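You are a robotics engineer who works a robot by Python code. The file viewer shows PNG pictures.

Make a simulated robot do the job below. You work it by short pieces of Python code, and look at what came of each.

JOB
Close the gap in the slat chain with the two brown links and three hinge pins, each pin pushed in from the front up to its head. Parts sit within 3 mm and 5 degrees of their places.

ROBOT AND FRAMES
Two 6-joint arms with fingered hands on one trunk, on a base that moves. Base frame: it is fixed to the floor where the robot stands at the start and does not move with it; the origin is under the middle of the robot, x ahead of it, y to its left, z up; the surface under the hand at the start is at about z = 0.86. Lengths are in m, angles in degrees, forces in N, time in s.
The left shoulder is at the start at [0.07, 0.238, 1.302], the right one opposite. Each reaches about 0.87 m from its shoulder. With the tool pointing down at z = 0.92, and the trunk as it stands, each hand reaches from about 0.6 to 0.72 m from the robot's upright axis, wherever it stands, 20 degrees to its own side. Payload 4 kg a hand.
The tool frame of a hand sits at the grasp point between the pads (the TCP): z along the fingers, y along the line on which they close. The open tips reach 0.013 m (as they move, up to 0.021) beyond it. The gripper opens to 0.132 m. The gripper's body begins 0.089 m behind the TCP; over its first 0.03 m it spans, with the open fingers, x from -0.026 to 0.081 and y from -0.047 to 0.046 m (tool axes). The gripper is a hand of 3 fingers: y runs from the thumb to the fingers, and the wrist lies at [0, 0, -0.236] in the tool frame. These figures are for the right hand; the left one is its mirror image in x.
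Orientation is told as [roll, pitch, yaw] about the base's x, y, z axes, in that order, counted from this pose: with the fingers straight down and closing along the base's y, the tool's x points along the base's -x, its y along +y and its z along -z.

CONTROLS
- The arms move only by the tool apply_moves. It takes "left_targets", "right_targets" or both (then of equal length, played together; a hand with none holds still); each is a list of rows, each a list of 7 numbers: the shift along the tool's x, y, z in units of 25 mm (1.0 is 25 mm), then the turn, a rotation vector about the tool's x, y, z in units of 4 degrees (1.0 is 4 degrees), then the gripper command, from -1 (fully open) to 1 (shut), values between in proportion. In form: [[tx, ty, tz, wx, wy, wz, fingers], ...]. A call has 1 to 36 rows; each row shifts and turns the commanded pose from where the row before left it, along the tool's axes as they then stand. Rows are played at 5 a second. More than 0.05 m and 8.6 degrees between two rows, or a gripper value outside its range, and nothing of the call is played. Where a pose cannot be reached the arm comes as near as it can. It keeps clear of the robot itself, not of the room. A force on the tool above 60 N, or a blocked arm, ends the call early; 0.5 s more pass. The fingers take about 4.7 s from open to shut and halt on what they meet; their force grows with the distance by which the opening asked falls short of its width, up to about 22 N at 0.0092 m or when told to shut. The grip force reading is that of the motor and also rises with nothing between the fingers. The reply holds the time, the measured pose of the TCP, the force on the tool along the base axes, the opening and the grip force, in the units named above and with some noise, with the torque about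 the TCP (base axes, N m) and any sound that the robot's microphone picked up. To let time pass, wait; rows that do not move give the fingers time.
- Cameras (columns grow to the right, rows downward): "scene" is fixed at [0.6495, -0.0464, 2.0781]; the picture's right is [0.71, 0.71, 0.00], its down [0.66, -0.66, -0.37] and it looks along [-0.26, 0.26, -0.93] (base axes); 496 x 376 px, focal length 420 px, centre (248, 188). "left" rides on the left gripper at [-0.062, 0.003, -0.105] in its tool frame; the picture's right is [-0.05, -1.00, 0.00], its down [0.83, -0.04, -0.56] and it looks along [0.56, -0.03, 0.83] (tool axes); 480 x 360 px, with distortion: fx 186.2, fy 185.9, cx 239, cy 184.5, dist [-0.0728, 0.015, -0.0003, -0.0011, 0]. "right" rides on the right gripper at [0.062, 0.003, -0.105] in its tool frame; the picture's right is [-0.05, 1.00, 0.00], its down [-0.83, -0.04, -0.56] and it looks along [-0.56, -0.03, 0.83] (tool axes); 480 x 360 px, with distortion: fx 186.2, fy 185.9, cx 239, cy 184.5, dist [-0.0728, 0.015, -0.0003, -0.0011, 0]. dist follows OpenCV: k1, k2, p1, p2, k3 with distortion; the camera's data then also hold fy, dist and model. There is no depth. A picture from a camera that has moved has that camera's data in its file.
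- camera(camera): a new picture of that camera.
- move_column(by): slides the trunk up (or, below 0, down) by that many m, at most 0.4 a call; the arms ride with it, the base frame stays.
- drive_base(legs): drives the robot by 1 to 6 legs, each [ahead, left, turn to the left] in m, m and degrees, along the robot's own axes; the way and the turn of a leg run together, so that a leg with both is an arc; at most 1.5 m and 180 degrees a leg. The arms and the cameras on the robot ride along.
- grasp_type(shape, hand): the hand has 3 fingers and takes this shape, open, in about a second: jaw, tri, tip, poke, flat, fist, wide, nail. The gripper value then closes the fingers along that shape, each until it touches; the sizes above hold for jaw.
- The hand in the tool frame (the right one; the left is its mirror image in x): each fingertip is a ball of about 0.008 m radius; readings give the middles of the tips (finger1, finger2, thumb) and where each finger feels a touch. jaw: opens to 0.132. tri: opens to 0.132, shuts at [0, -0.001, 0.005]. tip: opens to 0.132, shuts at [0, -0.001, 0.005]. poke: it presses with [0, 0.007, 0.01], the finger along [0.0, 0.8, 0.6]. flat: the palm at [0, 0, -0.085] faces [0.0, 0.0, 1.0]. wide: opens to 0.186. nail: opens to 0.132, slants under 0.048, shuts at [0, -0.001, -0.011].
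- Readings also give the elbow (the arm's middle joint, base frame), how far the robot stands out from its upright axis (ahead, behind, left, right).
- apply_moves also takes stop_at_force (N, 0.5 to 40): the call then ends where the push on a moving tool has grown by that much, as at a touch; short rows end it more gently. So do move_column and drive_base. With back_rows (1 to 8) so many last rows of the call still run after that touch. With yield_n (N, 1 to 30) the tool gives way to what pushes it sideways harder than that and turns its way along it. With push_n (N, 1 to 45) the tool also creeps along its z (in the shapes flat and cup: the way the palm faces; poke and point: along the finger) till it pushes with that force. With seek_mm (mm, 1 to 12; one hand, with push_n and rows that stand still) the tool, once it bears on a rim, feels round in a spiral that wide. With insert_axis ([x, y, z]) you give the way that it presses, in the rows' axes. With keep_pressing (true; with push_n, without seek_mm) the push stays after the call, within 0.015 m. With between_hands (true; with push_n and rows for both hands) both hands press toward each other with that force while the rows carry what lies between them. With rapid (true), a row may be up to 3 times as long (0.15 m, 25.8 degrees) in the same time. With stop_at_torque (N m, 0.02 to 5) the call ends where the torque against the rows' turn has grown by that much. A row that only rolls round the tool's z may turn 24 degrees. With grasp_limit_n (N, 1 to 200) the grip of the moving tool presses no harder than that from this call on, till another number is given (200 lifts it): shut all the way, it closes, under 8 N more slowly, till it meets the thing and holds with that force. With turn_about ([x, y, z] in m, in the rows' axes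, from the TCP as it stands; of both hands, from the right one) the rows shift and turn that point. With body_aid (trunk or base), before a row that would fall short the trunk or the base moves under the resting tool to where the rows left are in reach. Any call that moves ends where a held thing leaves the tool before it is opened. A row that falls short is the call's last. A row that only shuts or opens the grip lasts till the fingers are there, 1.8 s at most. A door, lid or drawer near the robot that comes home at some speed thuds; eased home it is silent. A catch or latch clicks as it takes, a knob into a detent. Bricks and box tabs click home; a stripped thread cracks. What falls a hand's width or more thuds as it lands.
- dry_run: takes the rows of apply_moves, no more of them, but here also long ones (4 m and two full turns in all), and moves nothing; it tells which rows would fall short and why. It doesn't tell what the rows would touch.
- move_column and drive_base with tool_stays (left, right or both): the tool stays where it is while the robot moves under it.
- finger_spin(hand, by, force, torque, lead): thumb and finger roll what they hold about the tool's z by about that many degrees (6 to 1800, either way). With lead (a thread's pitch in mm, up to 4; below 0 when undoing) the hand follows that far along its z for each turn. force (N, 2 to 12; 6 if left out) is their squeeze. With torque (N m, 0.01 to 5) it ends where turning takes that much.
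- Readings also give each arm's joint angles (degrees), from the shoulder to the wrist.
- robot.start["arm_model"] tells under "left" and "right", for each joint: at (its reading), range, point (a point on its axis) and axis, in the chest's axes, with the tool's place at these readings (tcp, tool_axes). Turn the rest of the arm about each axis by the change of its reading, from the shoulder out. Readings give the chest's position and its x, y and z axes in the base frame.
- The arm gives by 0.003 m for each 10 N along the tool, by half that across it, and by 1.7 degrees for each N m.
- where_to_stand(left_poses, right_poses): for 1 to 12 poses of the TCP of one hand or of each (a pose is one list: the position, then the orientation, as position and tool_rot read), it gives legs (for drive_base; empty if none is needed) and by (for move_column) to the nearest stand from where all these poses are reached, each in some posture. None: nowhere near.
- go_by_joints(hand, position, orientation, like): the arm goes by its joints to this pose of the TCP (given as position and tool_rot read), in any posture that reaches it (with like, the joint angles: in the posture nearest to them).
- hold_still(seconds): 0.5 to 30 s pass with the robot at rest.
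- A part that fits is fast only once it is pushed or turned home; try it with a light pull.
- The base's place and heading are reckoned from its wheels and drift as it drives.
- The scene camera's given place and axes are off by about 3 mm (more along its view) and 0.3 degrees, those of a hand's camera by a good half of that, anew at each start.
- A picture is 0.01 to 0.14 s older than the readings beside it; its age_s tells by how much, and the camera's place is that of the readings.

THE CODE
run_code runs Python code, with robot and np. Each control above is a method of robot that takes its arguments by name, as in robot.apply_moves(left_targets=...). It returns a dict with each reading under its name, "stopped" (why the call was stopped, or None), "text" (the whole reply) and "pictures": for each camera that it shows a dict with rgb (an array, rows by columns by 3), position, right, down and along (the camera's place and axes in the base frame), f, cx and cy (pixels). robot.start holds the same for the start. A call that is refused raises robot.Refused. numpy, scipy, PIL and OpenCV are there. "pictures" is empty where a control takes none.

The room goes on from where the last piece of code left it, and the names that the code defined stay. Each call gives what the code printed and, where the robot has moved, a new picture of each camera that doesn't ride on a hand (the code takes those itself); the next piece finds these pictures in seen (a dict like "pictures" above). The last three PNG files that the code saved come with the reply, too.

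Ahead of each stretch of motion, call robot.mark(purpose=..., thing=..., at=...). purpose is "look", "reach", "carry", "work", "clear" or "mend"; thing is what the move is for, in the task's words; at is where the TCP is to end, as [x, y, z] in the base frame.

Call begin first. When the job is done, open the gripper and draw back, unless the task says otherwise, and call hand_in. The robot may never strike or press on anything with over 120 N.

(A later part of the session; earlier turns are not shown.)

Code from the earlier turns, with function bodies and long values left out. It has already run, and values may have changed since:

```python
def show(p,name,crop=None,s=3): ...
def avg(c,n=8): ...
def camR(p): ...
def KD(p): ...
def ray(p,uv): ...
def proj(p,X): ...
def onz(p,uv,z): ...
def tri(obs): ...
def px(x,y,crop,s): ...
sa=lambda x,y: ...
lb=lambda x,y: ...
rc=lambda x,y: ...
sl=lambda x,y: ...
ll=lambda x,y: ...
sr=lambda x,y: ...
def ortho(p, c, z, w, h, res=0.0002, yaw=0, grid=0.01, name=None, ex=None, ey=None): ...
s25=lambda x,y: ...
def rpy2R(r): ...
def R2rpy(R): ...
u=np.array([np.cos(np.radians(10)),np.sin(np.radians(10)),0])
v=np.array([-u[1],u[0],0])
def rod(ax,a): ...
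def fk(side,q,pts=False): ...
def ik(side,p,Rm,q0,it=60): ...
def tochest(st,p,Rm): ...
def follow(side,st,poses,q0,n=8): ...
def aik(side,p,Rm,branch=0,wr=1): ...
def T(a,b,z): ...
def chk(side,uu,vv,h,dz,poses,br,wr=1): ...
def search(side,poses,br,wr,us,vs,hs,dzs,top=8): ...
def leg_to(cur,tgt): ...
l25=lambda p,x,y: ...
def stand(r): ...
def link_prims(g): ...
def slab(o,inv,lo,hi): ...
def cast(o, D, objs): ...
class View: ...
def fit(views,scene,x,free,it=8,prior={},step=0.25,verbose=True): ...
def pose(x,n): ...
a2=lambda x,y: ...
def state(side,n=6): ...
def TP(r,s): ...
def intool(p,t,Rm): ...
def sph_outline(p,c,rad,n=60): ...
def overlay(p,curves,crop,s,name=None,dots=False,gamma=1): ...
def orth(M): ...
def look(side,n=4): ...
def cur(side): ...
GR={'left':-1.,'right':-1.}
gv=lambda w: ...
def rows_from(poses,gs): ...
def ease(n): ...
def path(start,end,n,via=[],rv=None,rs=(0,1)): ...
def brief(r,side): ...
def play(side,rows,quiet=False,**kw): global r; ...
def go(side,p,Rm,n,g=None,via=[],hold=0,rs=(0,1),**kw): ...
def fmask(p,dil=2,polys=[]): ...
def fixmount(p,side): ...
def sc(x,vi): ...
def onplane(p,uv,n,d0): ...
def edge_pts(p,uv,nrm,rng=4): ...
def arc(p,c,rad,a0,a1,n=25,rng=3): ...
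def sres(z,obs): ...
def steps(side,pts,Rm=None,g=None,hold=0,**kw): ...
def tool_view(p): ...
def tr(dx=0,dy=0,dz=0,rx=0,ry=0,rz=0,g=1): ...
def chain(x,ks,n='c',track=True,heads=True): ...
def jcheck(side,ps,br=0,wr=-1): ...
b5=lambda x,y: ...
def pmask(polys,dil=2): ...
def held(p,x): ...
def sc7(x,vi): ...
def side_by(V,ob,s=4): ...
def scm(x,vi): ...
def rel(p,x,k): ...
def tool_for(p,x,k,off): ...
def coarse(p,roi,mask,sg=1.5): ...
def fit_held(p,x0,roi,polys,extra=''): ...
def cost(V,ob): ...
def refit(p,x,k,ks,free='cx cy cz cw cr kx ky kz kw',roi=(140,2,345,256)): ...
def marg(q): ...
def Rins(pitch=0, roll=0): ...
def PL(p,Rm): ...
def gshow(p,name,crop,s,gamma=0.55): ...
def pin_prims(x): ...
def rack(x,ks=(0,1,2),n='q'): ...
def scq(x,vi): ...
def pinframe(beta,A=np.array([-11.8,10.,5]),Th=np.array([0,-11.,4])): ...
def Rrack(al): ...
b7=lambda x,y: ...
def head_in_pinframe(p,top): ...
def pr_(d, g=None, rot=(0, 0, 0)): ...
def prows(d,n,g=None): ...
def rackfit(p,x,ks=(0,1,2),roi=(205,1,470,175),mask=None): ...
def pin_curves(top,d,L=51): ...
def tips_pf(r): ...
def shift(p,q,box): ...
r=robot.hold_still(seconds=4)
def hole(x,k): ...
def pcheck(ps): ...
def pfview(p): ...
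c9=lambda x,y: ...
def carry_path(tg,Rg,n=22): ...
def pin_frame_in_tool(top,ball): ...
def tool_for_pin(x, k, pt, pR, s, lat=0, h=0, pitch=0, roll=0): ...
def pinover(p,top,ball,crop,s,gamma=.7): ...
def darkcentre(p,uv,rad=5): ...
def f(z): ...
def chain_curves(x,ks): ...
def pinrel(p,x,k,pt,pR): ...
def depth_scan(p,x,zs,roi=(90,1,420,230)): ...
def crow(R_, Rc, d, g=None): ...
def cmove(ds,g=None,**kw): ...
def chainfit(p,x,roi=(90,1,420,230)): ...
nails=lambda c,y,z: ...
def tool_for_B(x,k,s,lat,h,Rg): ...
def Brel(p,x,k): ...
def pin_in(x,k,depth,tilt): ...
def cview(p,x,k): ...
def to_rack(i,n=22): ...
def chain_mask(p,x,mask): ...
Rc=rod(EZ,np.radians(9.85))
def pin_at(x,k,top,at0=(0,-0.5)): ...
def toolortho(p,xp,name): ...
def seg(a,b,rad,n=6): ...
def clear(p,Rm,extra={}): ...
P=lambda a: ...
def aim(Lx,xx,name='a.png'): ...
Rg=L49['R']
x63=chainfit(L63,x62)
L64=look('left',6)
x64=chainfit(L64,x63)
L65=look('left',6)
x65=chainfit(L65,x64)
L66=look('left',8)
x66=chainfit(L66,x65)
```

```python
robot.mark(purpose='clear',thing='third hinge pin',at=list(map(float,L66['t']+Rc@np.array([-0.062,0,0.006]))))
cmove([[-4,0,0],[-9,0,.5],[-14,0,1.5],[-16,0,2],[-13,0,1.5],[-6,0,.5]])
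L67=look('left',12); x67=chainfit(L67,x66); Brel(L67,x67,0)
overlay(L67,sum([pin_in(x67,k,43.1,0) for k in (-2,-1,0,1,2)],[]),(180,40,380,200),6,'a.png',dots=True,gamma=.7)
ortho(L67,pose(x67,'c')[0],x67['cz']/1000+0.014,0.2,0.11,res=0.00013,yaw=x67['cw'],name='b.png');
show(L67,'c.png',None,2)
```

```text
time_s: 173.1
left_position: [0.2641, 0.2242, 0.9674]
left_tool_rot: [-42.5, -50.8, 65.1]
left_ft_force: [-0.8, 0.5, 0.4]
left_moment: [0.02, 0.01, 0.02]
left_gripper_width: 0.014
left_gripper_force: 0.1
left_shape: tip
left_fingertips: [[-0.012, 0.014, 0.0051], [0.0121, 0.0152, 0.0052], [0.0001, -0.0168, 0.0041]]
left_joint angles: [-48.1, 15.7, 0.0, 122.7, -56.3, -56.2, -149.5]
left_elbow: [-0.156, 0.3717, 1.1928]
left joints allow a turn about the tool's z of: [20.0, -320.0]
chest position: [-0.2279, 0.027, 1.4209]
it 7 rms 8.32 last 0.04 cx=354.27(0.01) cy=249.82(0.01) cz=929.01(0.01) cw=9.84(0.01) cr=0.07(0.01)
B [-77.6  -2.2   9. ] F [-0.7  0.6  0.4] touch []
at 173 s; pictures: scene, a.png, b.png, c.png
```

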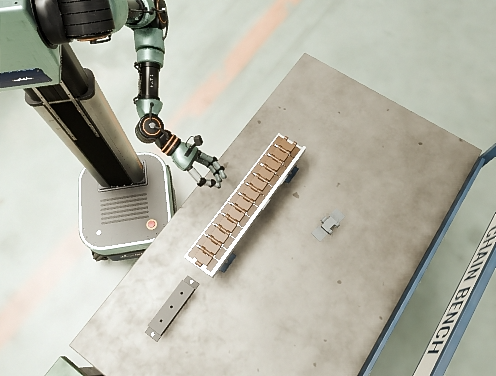

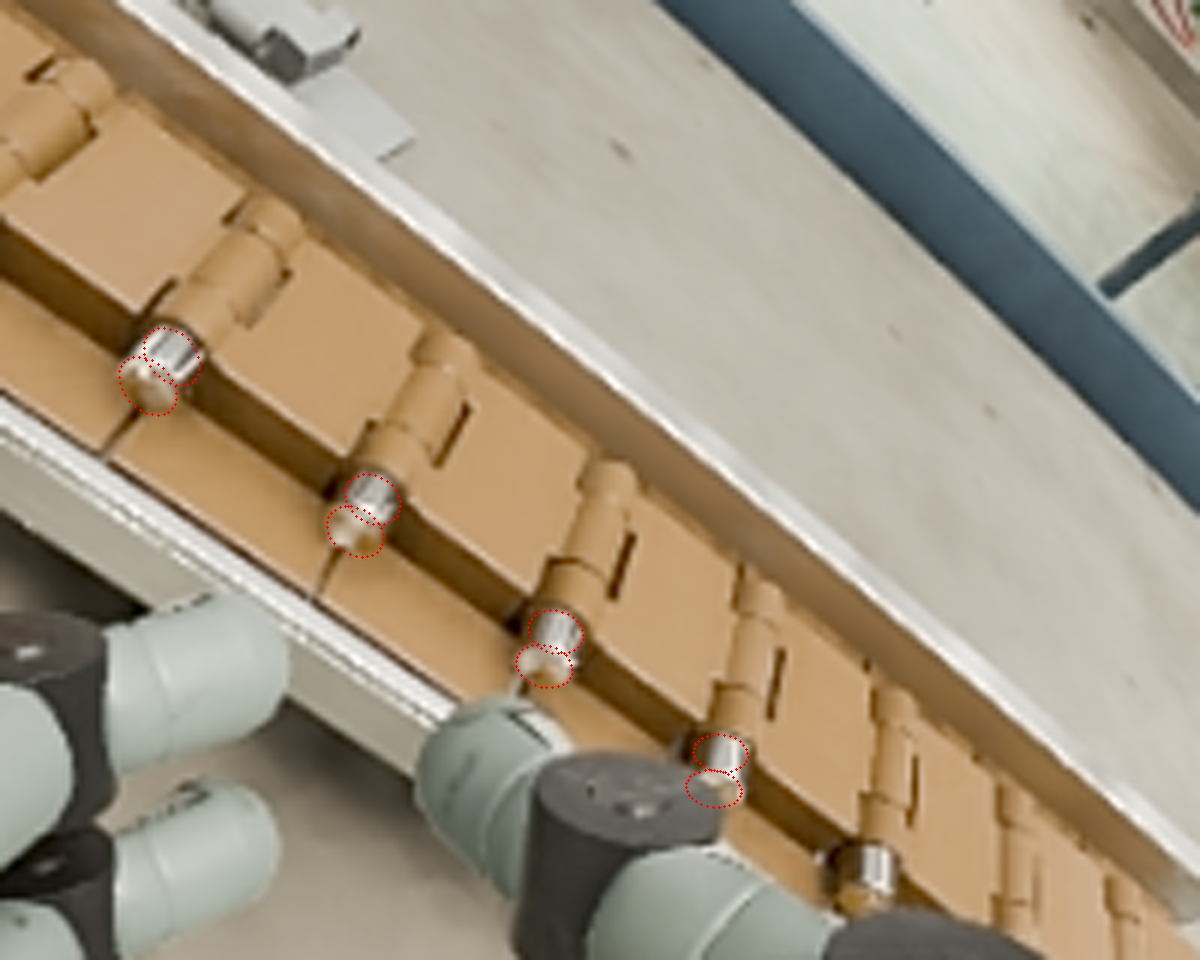

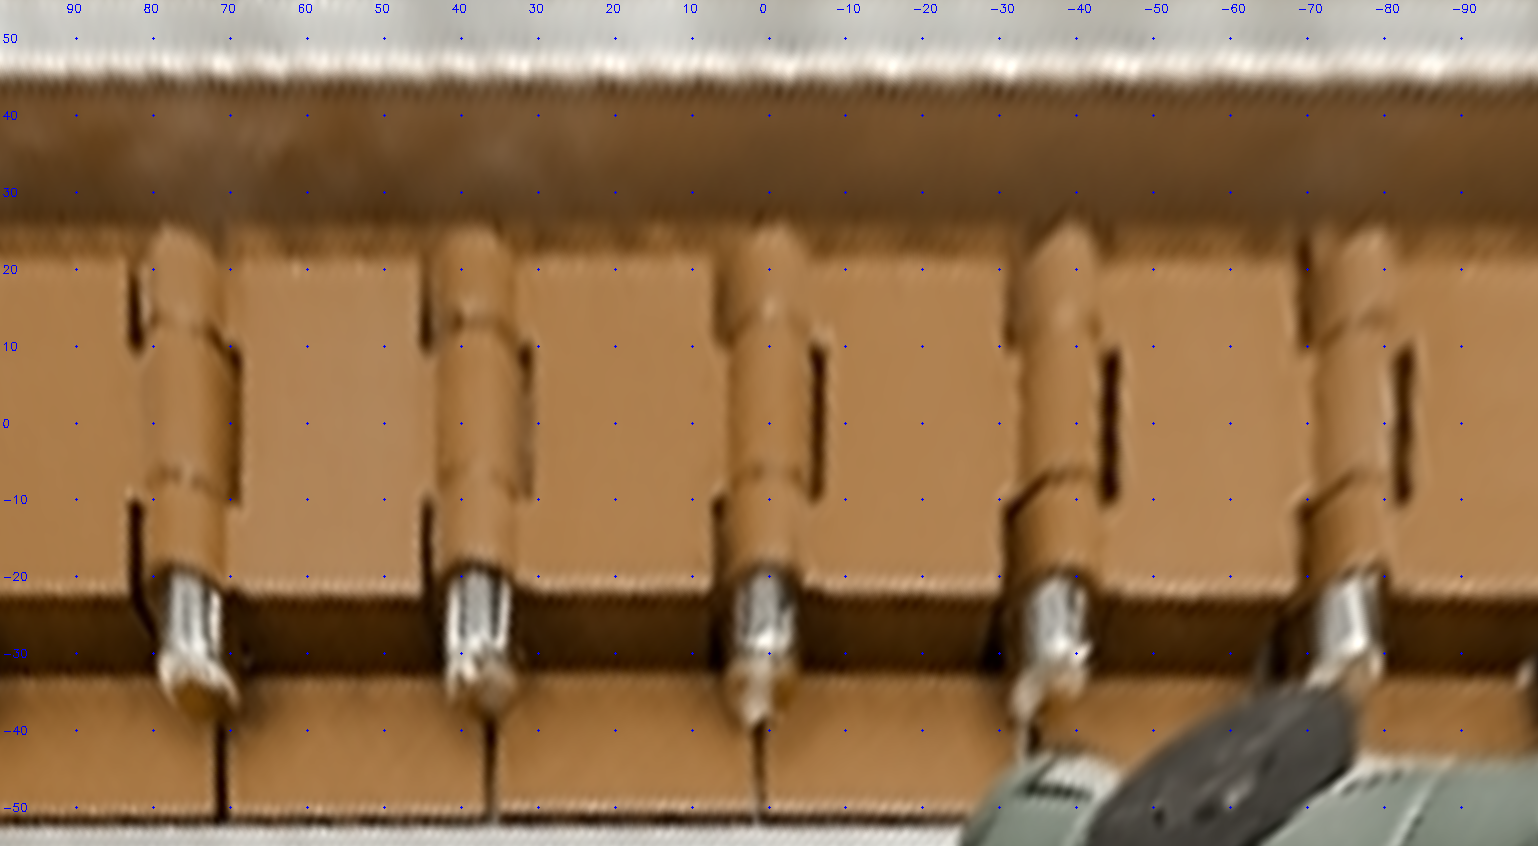

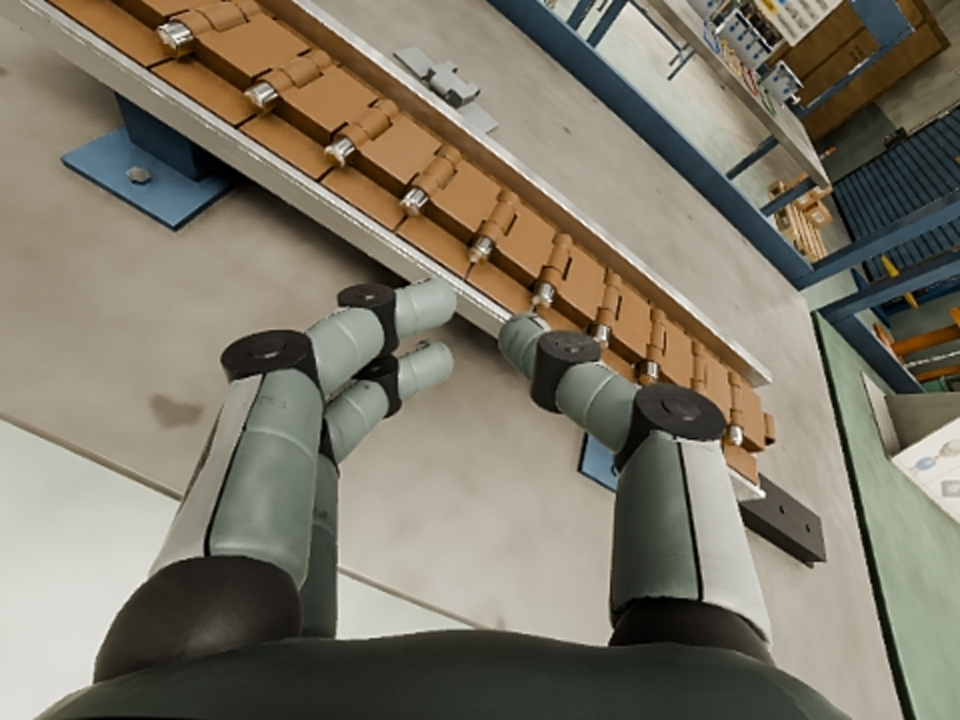

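```python
st=cur('left'); tg=st[0]-0.05*u+0.02*v+[0,0,0.07]
n=16; ps=path(st,(tg,st[1]),n,[])
gs=list(np.linspace(GR['left'],-1,n+1)[1:])
rows=rows_from(ps,gs)
d=robot.dry_run(left_targets=rows)['text'];print(d); print(aik('left',*tochest(stand(r),tg,st[1]),0,-1))
assert d.startswith('every row')
robot.mark(purpose='clear',thing='slat chain',at=list(map(float,tg)))
play('left',rows+[[0,0,0,0,0,0,-1.0]]*2)
L68=look('left',8); show(L68,'a.png',None,2)
S=avg('scene',6); show(S,'b.png',(130,100,370,350),4)
```

```text
every row is in reach
left fingertips at the last pose, as now bent (base frame): [[0.21, 0.256, 1.035], [0.204, 0.242, 1.017], [0.221, 0.224, 1.04]]
[ -62.0772   14.3277    0.      139.0483  -58.774   -59.4574 -151.2396]
time_s: 176.9
left_position: [0.2098, 0.235, 1.034]
left_tool_rot: [-42.5, -50.8, 65.1]
left_ft_force: [0.3, 0.1, 0.2]
left_mean force: [0.44, -0.12, -0.03]
left_moment: [0.0, -0.03, 0.0]
left_gripper_width: 0.1319
left_gripper_force: 0.0
left_shape: tip
left_fingertips: [[-0.0115, 0.0749, 0.0055], [0.0117, 0.0748, 0.0056], [-0.0001, -0.0752, 0.0044]]
left_joint angles: [-62.2, 14.3, 0.0, 138.7, -59.1, -59.0, -150.7]
left_elbow: [-0.1985, 0.3989, 1.2483]
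left joints allow a turn about the tool's z of: [20.0, -320.0]
chest position: [-0.2281, 0.0271, 1.4209]
at 177 s; pictures: scene, a.png, b.png
```

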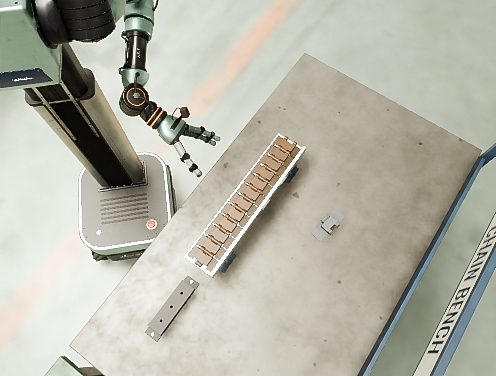

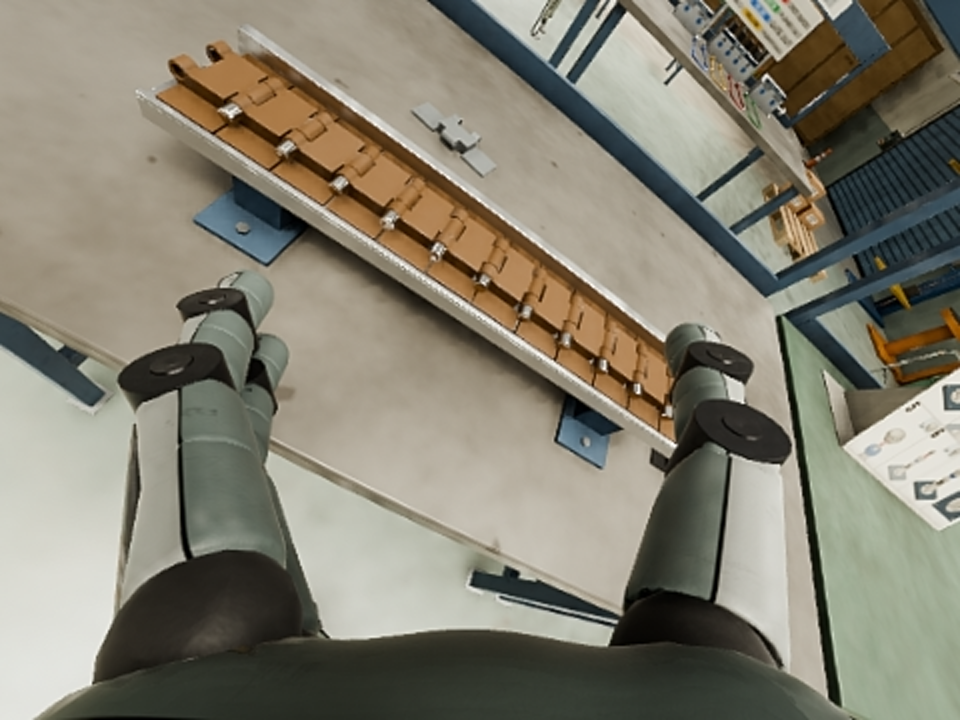

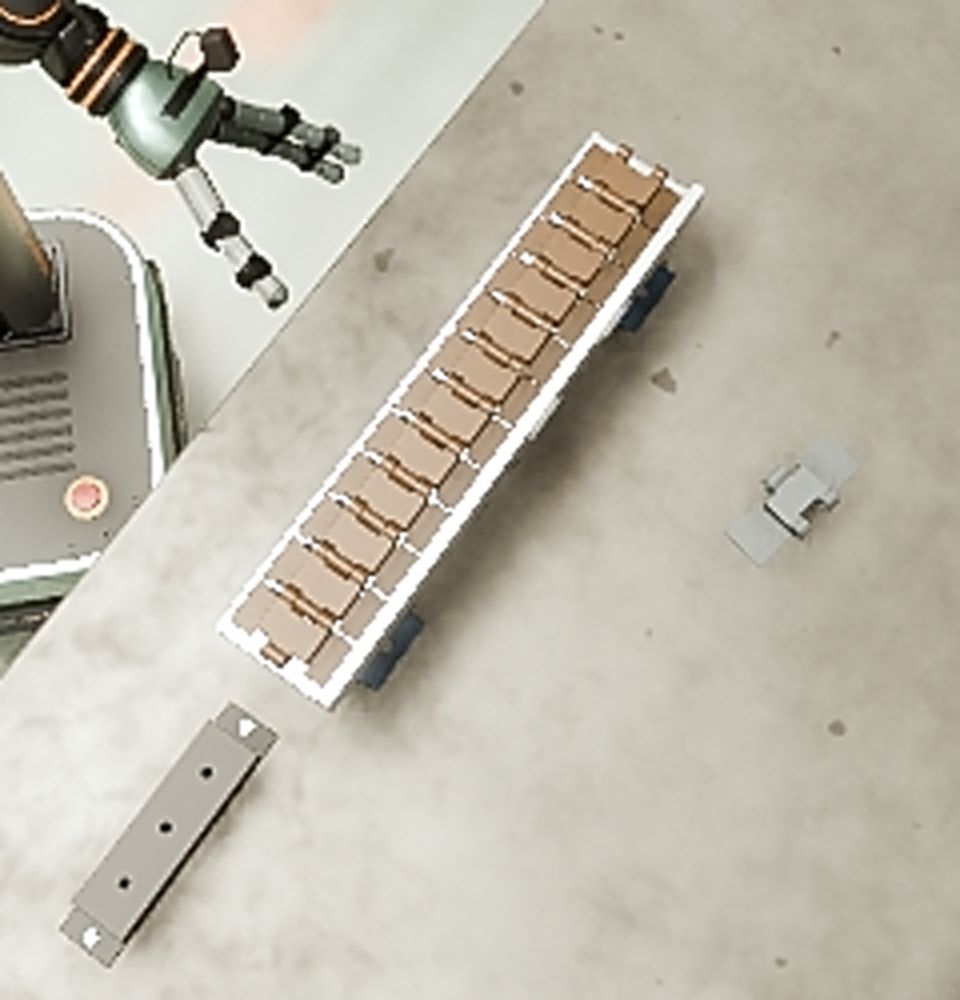

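Request:
hand_in()

```text
Handed in.
```

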